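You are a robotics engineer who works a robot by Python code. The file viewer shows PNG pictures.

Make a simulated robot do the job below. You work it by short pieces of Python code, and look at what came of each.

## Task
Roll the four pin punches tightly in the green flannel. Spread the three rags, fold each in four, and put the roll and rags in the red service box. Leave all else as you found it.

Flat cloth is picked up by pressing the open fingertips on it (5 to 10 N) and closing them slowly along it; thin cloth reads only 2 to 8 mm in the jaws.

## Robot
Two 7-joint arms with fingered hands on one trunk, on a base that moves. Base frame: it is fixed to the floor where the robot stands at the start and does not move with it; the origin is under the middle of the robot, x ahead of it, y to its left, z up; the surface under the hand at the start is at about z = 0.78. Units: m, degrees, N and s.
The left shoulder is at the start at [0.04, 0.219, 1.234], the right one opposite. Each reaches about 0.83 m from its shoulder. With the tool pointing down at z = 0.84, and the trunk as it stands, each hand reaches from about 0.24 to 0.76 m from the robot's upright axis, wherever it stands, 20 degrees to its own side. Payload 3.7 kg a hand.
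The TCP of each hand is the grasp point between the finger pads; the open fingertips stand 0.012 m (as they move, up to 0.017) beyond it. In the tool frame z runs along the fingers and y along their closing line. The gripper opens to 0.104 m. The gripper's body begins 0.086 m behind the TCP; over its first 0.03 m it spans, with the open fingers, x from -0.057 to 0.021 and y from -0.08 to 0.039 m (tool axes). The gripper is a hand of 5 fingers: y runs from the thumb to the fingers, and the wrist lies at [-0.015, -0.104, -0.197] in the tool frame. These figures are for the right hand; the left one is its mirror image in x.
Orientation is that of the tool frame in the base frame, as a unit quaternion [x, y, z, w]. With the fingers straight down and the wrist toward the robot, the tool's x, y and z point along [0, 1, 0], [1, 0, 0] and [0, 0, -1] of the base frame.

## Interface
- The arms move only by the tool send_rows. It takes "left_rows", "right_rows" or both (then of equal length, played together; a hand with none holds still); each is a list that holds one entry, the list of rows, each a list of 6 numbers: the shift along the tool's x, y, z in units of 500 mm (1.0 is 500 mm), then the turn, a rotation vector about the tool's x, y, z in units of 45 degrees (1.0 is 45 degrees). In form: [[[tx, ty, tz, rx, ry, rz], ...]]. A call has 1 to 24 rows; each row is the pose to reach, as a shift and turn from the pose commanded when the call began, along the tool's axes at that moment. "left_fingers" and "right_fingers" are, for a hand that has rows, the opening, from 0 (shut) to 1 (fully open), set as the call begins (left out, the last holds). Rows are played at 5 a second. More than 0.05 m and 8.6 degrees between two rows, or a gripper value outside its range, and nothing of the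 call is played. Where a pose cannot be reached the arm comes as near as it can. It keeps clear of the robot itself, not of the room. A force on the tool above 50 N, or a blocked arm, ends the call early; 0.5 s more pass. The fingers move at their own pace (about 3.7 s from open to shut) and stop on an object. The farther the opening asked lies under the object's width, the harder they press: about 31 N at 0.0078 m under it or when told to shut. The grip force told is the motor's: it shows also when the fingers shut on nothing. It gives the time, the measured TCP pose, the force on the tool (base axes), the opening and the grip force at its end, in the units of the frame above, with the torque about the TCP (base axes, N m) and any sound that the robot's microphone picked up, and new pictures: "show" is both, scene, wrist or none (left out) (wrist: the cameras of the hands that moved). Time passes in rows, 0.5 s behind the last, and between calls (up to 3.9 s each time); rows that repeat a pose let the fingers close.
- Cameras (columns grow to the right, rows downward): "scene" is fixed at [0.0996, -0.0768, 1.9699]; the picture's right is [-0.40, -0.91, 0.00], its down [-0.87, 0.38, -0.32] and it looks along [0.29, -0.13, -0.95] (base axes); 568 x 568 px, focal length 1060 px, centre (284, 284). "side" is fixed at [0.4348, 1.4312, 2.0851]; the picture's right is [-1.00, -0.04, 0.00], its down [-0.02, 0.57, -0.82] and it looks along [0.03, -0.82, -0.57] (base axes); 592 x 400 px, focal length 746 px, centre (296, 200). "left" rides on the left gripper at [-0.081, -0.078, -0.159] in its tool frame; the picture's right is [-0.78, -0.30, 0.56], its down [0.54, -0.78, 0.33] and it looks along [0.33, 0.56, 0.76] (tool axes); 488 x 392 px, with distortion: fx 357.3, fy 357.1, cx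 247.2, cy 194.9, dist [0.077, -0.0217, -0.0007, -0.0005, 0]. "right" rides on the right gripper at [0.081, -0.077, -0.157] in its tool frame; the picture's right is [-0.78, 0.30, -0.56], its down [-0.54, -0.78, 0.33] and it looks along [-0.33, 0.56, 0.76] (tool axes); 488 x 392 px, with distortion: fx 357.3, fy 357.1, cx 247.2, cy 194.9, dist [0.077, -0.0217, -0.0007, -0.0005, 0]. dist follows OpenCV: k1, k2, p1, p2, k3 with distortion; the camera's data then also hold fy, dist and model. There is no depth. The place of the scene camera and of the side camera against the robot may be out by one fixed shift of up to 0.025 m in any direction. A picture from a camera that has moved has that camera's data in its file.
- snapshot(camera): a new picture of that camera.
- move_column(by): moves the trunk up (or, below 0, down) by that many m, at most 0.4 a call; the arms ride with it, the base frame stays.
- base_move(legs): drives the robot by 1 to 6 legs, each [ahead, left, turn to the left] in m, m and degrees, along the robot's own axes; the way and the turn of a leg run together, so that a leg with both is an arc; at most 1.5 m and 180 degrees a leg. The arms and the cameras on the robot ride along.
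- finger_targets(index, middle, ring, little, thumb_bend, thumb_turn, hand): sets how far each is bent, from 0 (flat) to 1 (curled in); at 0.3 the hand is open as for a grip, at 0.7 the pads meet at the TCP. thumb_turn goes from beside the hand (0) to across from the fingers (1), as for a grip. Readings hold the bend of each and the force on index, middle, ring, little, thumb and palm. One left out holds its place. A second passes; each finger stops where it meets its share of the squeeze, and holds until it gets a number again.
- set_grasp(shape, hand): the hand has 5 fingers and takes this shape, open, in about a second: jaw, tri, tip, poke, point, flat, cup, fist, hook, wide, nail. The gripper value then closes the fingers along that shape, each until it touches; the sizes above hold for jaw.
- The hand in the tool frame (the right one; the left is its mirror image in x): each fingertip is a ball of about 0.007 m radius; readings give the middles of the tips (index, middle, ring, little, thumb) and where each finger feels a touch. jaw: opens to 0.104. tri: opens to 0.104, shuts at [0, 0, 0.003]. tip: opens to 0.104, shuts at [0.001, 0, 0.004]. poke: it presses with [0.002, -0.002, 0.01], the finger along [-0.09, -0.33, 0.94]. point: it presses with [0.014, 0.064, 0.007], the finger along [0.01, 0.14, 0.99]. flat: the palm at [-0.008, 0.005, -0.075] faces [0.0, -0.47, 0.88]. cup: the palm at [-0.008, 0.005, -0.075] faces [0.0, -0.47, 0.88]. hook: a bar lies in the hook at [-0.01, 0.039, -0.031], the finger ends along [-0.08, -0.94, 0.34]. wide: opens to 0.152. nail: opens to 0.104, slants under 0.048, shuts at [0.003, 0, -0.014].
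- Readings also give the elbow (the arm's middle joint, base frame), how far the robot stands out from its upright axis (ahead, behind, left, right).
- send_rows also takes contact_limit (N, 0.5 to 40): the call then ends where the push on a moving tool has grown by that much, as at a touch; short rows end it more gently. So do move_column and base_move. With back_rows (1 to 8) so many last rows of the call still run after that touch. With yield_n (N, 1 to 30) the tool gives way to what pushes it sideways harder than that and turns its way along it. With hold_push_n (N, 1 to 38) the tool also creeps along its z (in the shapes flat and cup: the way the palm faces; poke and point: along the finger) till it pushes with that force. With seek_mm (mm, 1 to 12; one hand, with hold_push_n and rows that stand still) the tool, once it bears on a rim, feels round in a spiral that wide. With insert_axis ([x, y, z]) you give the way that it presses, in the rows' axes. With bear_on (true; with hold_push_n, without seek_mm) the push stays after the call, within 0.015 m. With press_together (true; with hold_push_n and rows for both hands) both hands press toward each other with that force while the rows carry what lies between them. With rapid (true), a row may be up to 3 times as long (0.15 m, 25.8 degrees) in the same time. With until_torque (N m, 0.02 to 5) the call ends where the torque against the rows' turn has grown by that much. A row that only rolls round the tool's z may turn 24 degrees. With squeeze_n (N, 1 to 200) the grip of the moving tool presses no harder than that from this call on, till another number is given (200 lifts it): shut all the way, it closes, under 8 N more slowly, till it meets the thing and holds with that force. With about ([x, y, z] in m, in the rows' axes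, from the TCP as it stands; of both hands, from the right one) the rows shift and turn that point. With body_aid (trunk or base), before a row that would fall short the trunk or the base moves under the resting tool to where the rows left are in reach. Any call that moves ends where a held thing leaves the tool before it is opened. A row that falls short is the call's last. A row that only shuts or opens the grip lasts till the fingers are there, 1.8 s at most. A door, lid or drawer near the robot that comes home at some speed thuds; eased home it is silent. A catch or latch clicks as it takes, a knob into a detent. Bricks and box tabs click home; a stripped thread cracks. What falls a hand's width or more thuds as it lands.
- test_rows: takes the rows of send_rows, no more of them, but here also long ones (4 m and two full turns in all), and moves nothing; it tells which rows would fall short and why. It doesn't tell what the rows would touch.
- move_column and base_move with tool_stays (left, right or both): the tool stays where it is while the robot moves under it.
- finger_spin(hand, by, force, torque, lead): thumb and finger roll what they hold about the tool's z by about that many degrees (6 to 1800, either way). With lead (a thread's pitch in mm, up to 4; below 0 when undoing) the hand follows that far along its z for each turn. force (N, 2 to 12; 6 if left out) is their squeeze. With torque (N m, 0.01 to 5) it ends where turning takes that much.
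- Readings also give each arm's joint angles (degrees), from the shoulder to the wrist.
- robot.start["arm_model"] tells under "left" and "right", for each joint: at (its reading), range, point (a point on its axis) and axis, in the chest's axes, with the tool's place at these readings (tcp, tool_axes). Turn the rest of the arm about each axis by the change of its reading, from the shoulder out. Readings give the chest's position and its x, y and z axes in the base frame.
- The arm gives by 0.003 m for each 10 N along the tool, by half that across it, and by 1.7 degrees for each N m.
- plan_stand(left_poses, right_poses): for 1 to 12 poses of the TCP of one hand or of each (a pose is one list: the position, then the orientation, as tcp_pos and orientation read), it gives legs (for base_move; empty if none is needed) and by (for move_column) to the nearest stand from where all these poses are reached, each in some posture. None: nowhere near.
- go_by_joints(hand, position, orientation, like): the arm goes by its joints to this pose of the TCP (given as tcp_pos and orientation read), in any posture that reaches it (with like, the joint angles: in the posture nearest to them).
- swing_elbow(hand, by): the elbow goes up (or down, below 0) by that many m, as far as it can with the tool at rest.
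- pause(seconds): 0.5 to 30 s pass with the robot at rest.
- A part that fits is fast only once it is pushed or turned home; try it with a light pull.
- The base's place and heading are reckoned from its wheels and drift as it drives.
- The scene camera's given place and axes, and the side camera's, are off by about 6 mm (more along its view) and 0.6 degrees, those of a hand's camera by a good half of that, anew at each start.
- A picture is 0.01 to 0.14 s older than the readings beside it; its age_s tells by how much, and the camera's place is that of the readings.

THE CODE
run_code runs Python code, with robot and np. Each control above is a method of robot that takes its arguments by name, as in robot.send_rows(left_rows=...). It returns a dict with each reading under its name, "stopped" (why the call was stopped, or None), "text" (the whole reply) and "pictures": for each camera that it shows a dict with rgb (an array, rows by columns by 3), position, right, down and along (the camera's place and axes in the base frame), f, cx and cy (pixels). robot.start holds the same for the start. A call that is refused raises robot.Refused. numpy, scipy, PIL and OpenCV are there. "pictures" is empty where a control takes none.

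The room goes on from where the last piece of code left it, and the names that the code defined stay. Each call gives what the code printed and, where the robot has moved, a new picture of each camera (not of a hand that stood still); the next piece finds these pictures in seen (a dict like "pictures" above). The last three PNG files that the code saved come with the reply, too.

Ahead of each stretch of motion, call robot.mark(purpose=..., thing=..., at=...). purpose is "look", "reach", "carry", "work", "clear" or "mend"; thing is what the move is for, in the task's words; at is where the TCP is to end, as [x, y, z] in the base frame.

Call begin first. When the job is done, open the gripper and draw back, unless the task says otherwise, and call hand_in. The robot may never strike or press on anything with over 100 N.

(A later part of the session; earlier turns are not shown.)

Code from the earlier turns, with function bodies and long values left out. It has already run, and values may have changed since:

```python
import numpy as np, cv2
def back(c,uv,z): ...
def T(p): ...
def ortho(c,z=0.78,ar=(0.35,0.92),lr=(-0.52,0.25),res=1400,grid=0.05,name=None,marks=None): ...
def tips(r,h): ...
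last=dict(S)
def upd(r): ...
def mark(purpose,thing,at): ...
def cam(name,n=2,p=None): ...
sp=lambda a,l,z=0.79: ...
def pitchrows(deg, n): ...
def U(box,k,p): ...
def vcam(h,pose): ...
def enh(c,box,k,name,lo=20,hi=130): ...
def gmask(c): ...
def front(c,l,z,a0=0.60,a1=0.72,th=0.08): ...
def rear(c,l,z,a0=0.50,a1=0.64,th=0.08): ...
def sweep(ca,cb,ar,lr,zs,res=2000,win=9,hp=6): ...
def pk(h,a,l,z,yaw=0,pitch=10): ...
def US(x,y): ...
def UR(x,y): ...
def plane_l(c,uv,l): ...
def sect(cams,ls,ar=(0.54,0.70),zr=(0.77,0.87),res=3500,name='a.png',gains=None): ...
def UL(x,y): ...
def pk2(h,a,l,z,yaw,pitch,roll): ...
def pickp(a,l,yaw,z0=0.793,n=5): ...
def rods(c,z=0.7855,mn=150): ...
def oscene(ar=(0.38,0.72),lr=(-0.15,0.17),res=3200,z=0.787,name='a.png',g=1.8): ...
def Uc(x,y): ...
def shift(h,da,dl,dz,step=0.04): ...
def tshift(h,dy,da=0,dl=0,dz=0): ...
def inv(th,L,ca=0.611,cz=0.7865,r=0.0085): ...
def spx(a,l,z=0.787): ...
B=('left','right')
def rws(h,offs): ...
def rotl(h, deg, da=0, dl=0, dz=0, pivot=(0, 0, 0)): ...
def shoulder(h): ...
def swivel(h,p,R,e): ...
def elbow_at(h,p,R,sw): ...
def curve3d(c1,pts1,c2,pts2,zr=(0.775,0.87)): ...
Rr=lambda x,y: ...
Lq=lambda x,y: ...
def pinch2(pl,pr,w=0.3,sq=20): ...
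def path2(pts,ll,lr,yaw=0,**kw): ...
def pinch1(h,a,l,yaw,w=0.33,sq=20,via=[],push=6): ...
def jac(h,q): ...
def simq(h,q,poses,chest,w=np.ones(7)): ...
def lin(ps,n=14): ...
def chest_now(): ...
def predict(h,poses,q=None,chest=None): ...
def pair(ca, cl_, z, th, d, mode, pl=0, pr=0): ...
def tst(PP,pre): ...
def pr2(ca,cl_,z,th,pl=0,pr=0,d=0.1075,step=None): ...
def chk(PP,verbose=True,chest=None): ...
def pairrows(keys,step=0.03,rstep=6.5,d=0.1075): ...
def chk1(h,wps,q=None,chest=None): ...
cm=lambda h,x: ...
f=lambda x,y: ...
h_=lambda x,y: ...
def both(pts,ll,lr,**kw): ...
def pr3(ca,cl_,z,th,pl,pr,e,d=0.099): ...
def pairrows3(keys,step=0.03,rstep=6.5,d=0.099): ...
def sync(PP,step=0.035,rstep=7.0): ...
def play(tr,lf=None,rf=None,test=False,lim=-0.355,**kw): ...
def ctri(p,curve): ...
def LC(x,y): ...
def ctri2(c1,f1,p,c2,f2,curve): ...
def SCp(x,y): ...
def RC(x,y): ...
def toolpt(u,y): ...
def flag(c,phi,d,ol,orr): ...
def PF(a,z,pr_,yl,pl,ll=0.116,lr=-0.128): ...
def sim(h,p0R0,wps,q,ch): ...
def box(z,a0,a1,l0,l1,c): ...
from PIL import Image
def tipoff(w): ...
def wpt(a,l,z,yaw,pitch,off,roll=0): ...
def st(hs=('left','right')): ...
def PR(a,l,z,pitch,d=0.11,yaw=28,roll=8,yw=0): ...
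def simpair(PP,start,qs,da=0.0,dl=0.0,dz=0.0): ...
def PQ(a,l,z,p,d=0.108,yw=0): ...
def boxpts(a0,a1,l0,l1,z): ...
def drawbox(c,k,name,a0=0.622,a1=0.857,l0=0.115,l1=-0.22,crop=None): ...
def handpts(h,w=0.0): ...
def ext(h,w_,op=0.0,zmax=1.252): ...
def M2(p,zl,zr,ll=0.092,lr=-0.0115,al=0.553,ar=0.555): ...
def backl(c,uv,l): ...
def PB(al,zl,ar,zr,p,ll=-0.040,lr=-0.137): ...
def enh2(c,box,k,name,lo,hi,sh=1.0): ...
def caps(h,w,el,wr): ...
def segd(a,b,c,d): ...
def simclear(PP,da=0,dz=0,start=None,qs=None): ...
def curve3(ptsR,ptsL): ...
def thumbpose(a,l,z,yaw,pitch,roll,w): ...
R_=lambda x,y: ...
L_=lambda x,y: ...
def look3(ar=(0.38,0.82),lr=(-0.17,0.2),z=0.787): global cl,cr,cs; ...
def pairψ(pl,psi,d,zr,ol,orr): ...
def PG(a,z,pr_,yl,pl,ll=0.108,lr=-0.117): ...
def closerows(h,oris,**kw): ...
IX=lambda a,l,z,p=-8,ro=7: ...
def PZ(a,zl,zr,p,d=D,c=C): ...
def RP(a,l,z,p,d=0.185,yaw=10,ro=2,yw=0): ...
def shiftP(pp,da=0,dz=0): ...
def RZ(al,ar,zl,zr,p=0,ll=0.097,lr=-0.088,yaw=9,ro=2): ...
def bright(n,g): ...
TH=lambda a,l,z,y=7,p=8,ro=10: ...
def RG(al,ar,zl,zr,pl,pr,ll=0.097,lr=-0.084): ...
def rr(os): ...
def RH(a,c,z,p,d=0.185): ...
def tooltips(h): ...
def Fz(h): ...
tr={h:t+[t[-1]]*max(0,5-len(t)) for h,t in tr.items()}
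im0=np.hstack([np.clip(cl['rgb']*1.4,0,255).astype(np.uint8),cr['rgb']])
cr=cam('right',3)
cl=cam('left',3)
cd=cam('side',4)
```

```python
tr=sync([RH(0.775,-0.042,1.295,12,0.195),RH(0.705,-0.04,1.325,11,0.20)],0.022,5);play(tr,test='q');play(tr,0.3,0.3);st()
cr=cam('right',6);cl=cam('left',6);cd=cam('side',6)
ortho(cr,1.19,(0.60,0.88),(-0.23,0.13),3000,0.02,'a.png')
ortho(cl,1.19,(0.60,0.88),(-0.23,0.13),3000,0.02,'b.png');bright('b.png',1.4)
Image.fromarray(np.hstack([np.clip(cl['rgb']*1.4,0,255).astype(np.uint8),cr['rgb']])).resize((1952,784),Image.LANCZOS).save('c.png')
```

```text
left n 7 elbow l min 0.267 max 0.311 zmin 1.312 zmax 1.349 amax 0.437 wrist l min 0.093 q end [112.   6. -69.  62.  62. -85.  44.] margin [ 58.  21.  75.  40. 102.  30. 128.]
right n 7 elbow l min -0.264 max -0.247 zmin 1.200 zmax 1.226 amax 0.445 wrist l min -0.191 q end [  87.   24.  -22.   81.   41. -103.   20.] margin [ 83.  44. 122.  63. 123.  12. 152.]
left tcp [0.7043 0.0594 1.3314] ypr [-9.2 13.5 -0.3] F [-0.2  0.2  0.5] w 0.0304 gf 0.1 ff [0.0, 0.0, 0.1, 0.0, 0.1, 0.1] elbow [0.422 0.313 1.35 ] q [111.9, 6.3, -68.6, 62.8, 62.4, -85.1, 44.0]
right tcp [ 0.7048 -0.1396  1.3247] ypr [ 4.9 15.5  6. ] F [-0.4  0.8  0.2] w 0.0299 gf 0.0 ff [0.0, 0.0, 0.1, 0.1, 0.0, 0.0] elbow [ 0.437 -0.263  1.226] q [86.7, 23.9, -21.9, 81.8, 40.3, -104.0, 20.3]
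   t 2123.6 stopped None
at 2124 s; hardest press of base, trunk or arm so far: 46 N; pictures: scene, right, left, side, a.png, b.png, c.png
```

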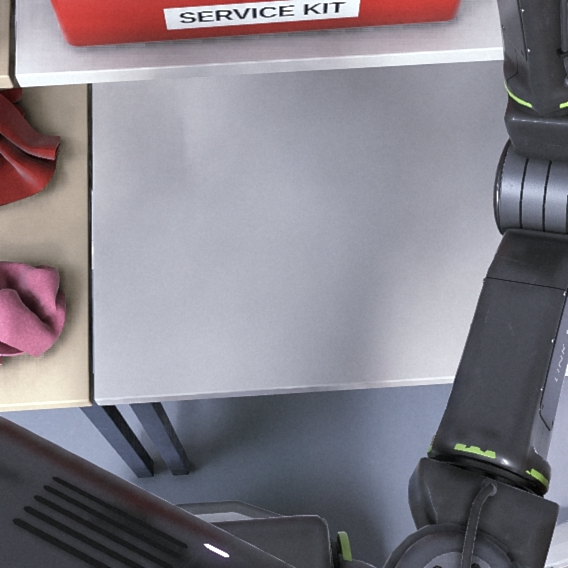

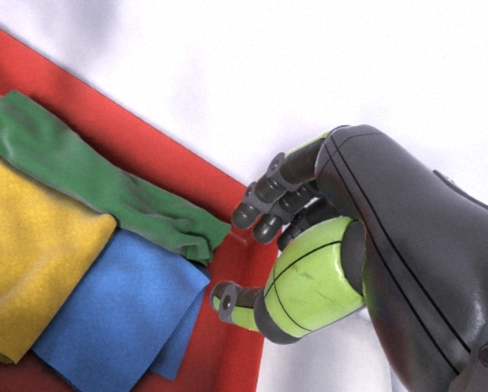

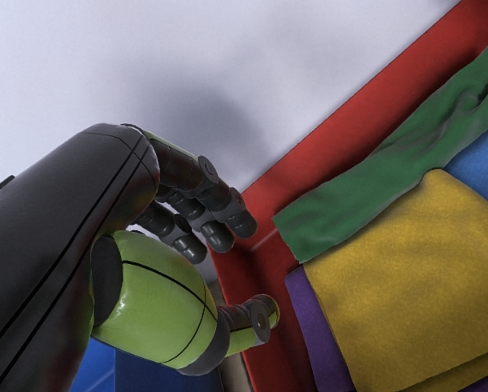

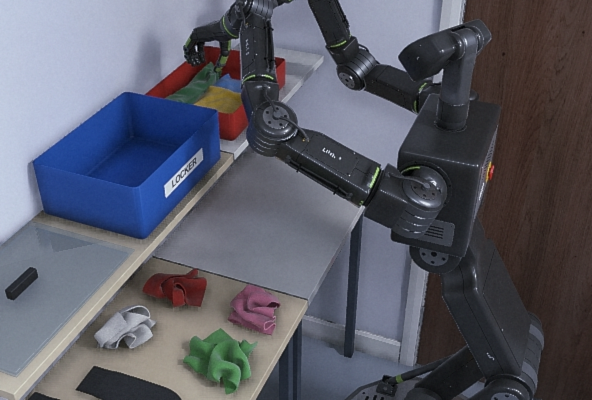

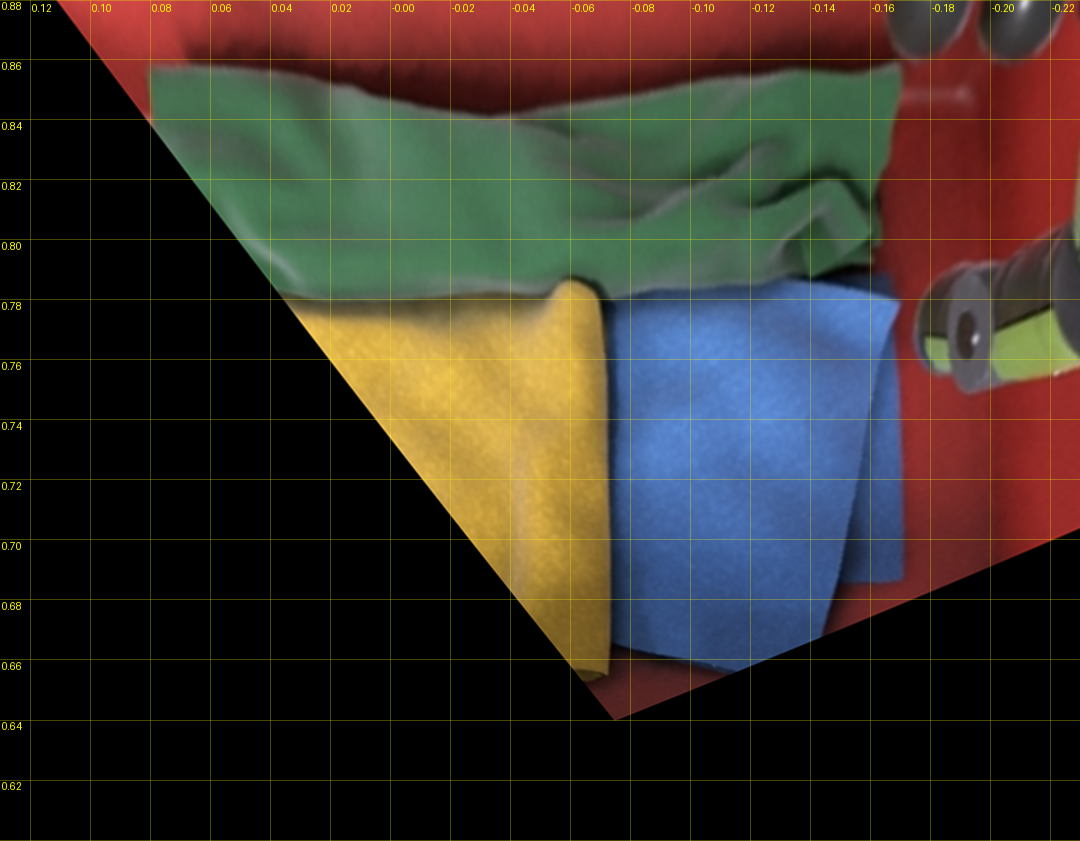

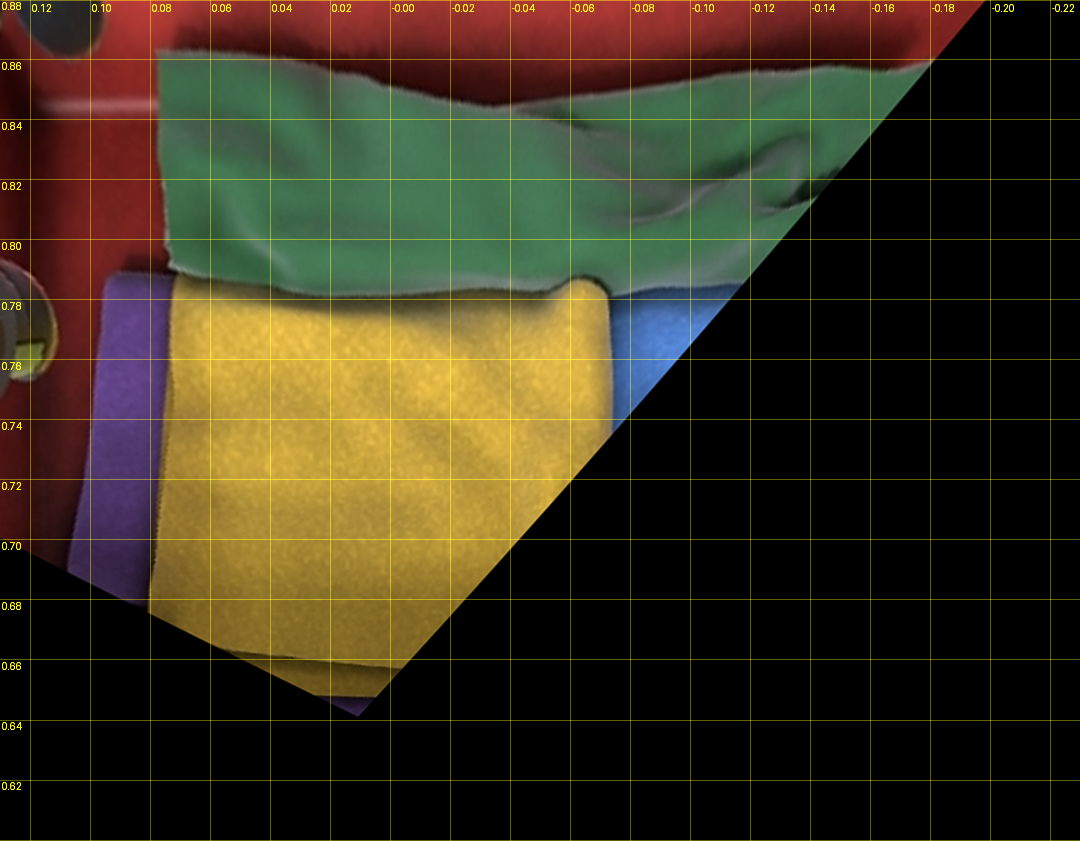

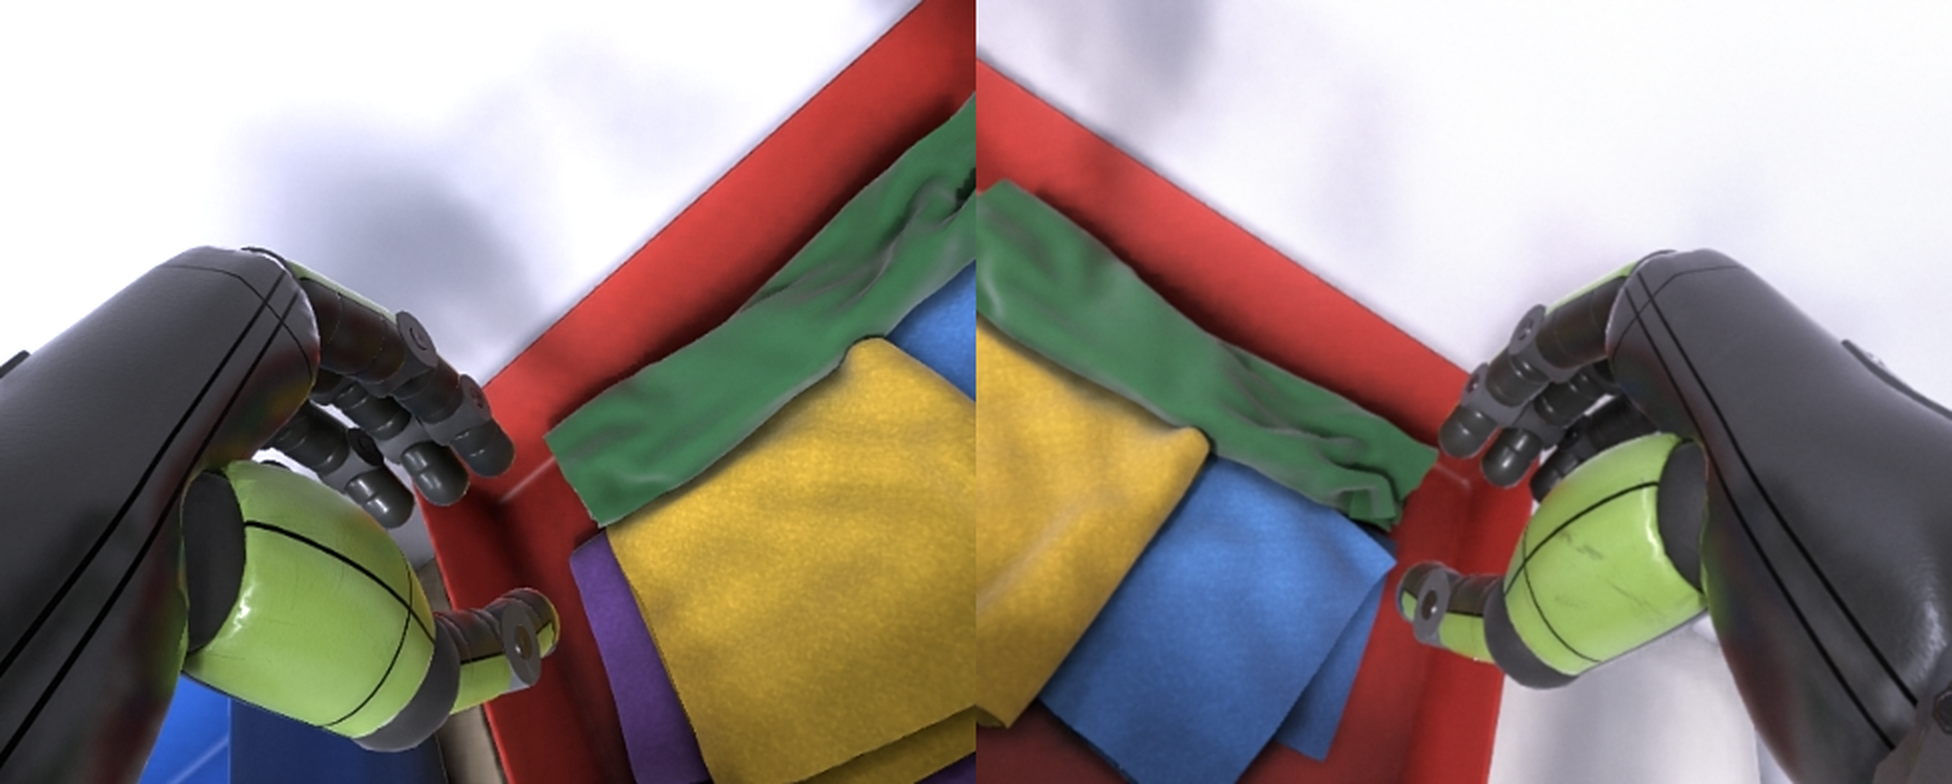

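```python
s0=robot.start['pictures']
cs=cam('scene',4)
Image.fromarray(np.hstack([s0['scene']['rgb'],cs['rgb']])).resize((1704,852),Image.LANCZOS).save('a.png')
Image.fromarray(np.hstack([s0['side']['rgb'],cd['rgb']])).resize((2072,700),Image.LANCZOS).save('b.png')
sect([cl,cr,cd],[0.02,-0.04,-0.10],ar=(0.76,0.87),zr=(1.16,1.25),res=3000,name='c.png')
```

```text
at 2124 s; hardest press of base, trunk or arm so far: 46 N; pictures: a.png, c.png
```

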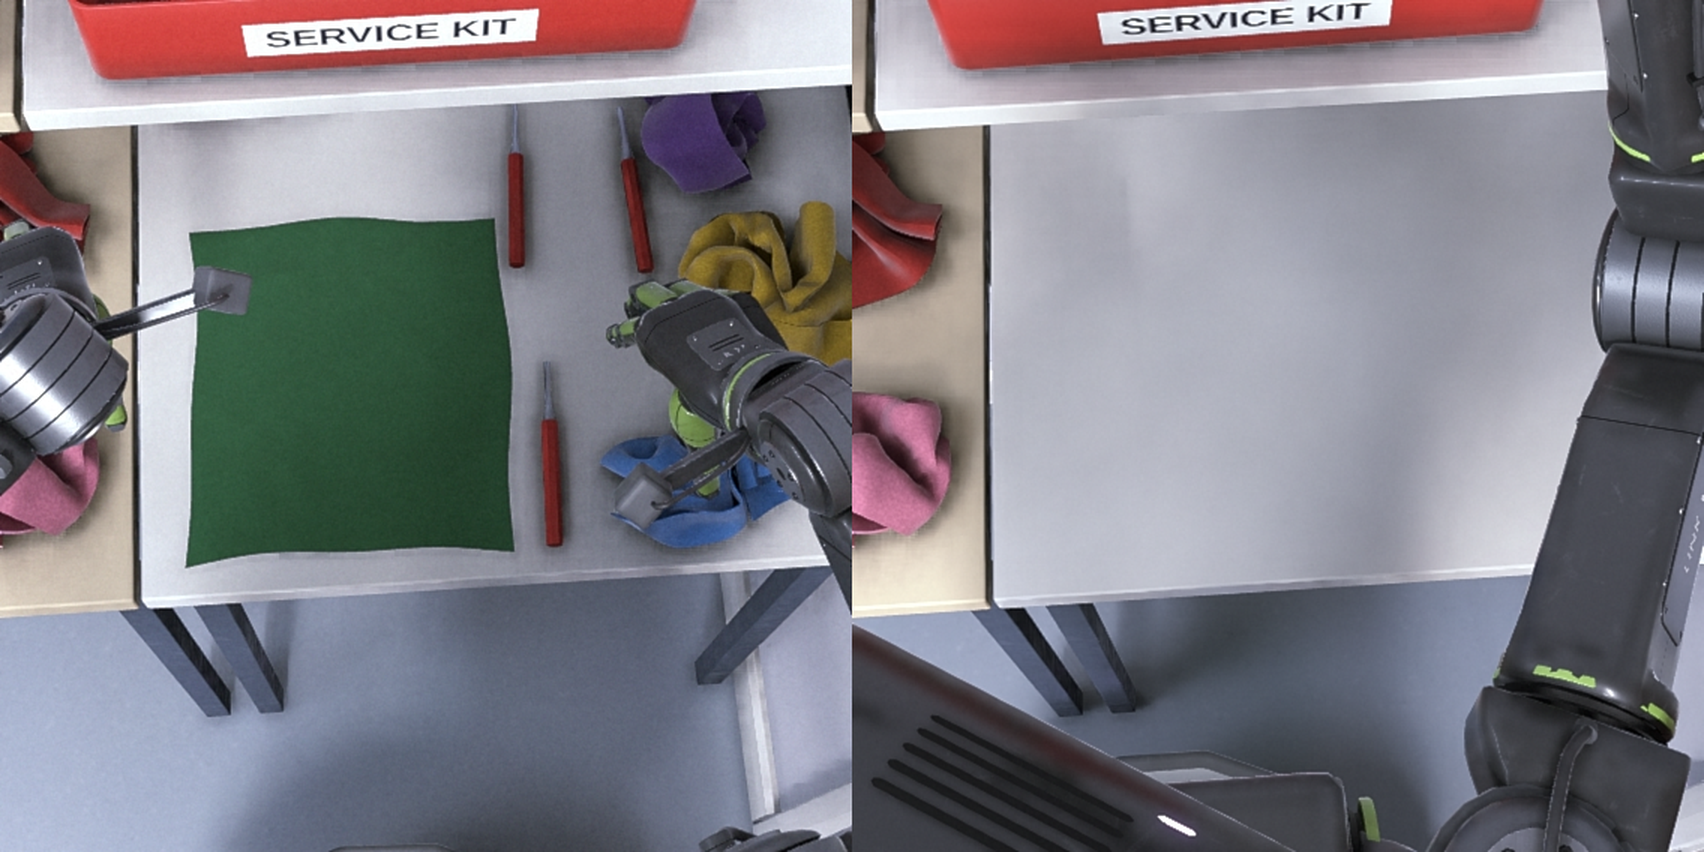

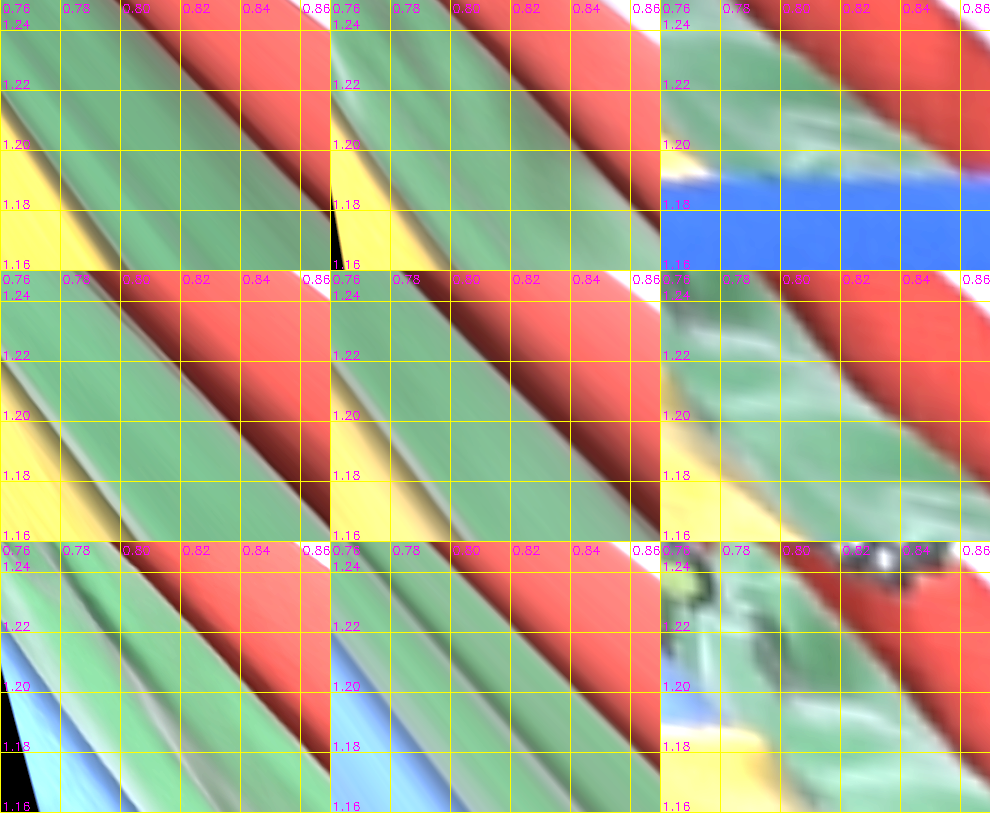

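```python
mark('clear','red service box',[0.52,-0.13,1.34])
tr=sync([RH(0.665,-0.03,1.338,17,0.205)],0.008,2);play(tr,test='q');play(tr,1.0,1.0,squeeze_n=200);st()
upd(robot.base_move(legs=[[-0.14,0,0]]));st()
cs=cam('scene',4);cd=cam('side',8);cr=cam('right',3);cl=cam('left',3)
enh2(cd,(135,30,305,150),7,'a.png',10,190,0.6)
Image.fromarray(np.hstack([s0['side']['rgb'],cd['rgb']])).resize((2072,700),Image.LANCZOS).save('b.png')
Image.fromarray(np.hstack([np.clip(cl['rgb']*1.3,0,255).astype(np.uint8),cr['rgb']])).resize((1952,784),Image.LANCZOS).save('c.png')
```

```text
left n 7 elbow l min 0.315 max 0.351 zmin 1.349 zmax 1.349 amax 0.424 wrist l min 0.100 q end [112.  13. -68.  79.  60. -88.  52.] margin [ 58.  29.  78.  61. 102.  27. 120.]
right n 7 elbow l min -0.274 max -0.263 zmin 1.211 zmax 1.224 amax 0.438 wrist l min -0.188 q end [  84.   26.  -19.   95.   42. -107.   23.] margin [ 84.  47. 125.  49. 122.   8. 149.]
left tcp [0.6656 0.0728 1.3441] ypr [-9.4 19.   0.7] F [-0.5  0.1  0.3] w 0.1014 gf 0.0 ff [0.0, 0.0, 0.0, 0.1, 0.1, 0.0] elbow [0.416 0.351 1.35 ] q [112.2, 13.1, -67.7, 79.6, 59.7, -88.6, 51.9]
right tcp [ 0.6648 -0.132   1.3382] ypr [ 7.  21.3  5. ] F [-0.5  1.   0.1] w 0.1037 gf 0.2 ff [0.0, 0.0, 0.0, 0.1, 0.0, 0.0] elbow [ 0.426 -0.289  1.22 ] q [85.3, 29.1, -23.4, 95.0, 45.7, -104.4, 26.3]
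   t 2125.4 stopped None
left tcp [0.5264 0.0707 1.3449] ypr [-9.4 19.1  0.8] F [0.  0.2 0.1] w 0.1014 gf 0.0 ff [0.1, 0.0, 0.0, 0.0, 0.0, 0.0] elbow [0.278 0.348 1.349] q [112.1, 13.2, -67.7, 79.7, 59.7, -88.5, 51.8]
right tcp [ 0.5262 -0.1353  1.3388] ypr [ 6.9 21.4  5. ] F [-0.6  1.8 -0.4] w 0.1037 gf 0.0 ff [0.0, 0.0, 0.0, 0.0, 0.1, 0.0] elbow [ 0.289 -0.292  1.219] q [85.2, 29.2, -23.3, 94.9, 45.7, -104.3, 26.3]
   t 2127.3 stopped None
at 2127 s; hardest press of base, trunk or arm so far: 46 N; pictures: scene, right, left, side, a.png, c.png
```

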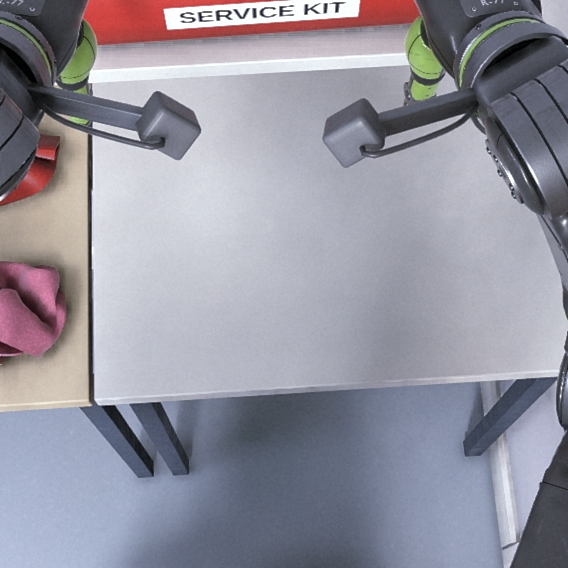

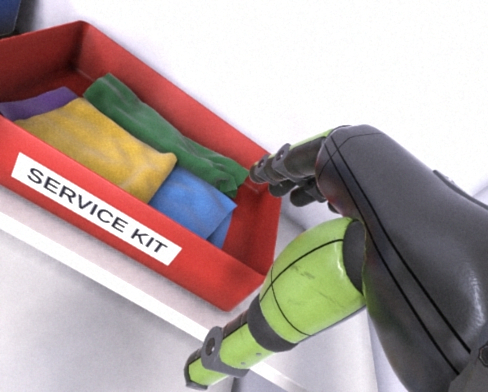

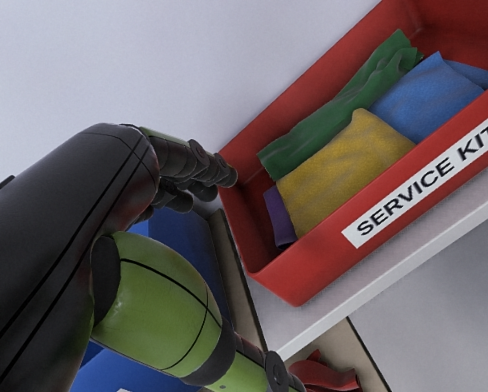

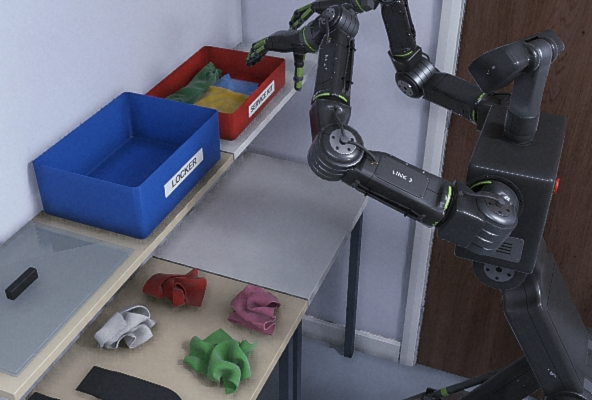

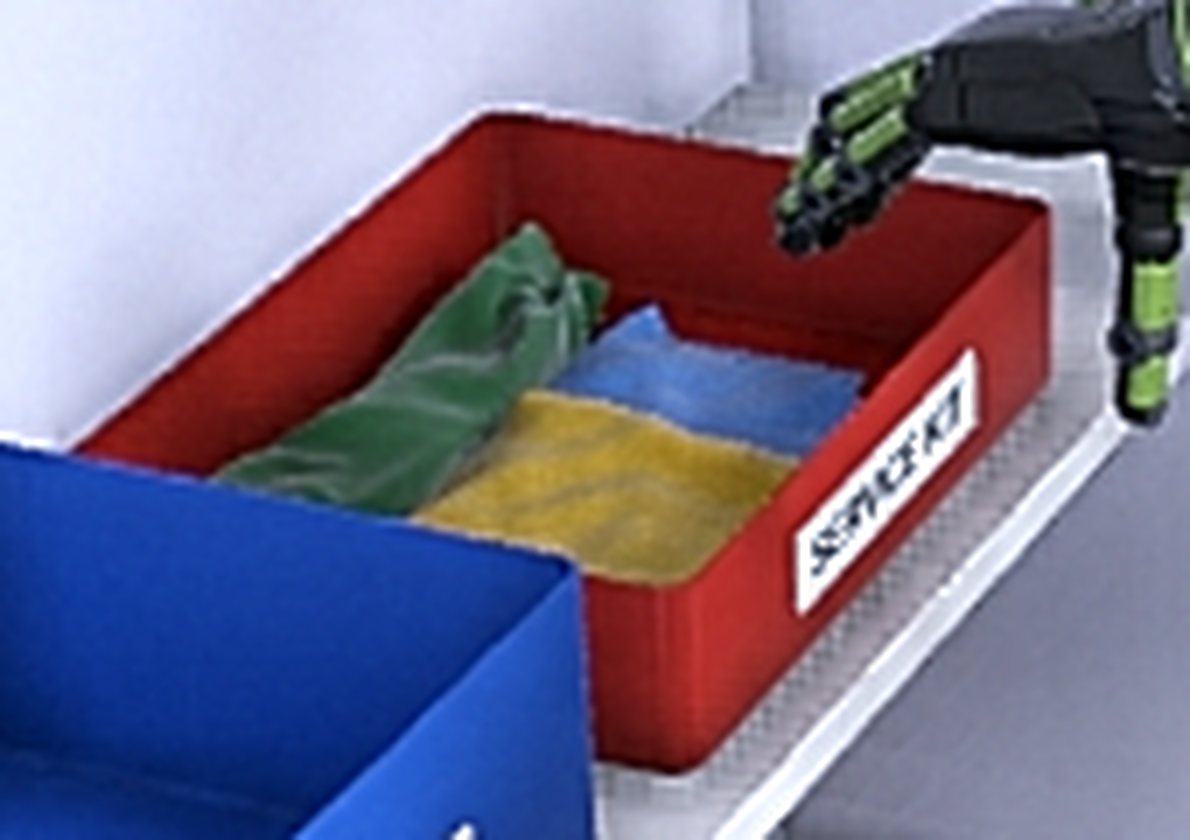

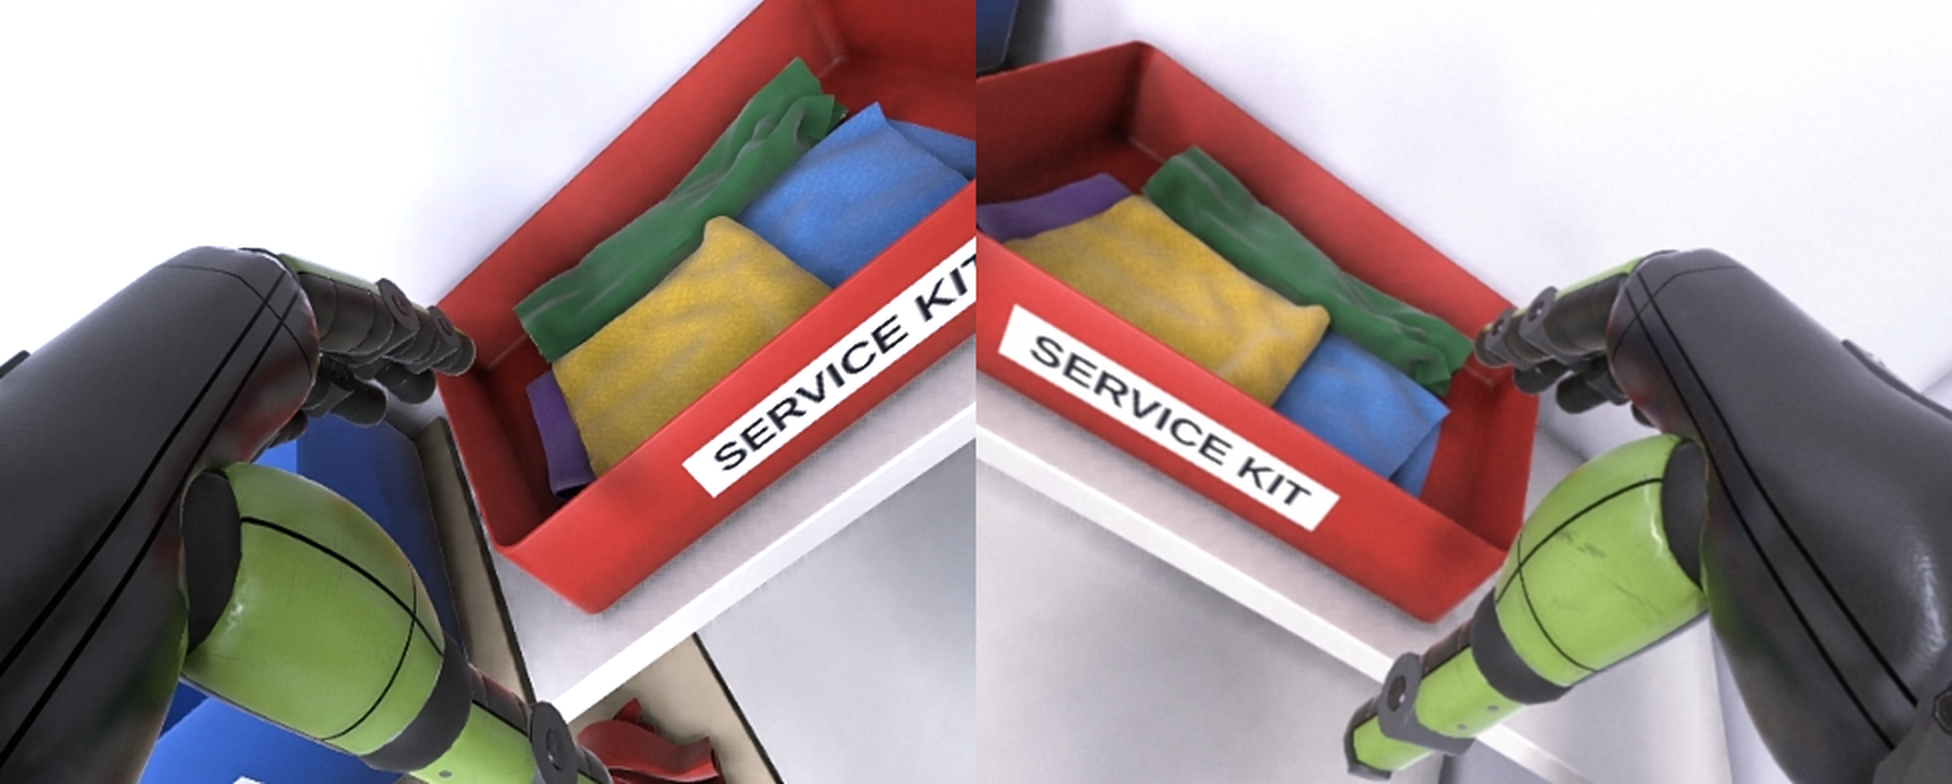

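```python
Image.fromarray(np.hstack([s0['side']['rgb'][:,:380],cd['rgb'][:,:380]])).resize((1520,800),Image.LANCZOS).save('d.png')
```

```text
at 2127 s; hardest press of base, trunk or arm so far: 46 N; pictures: d.png
```

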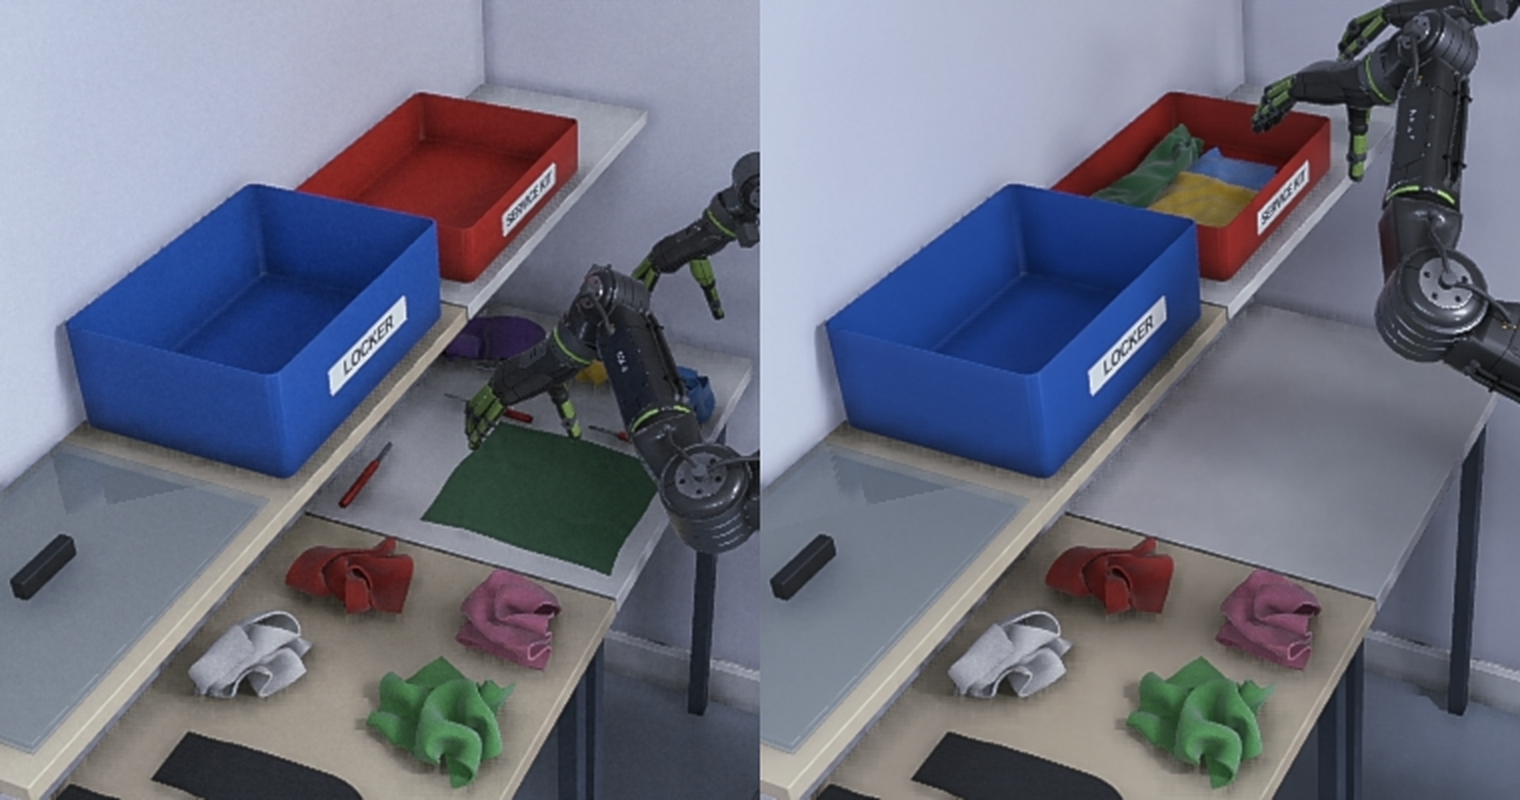

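Request:
hand_in()

```text
Handed in.
```

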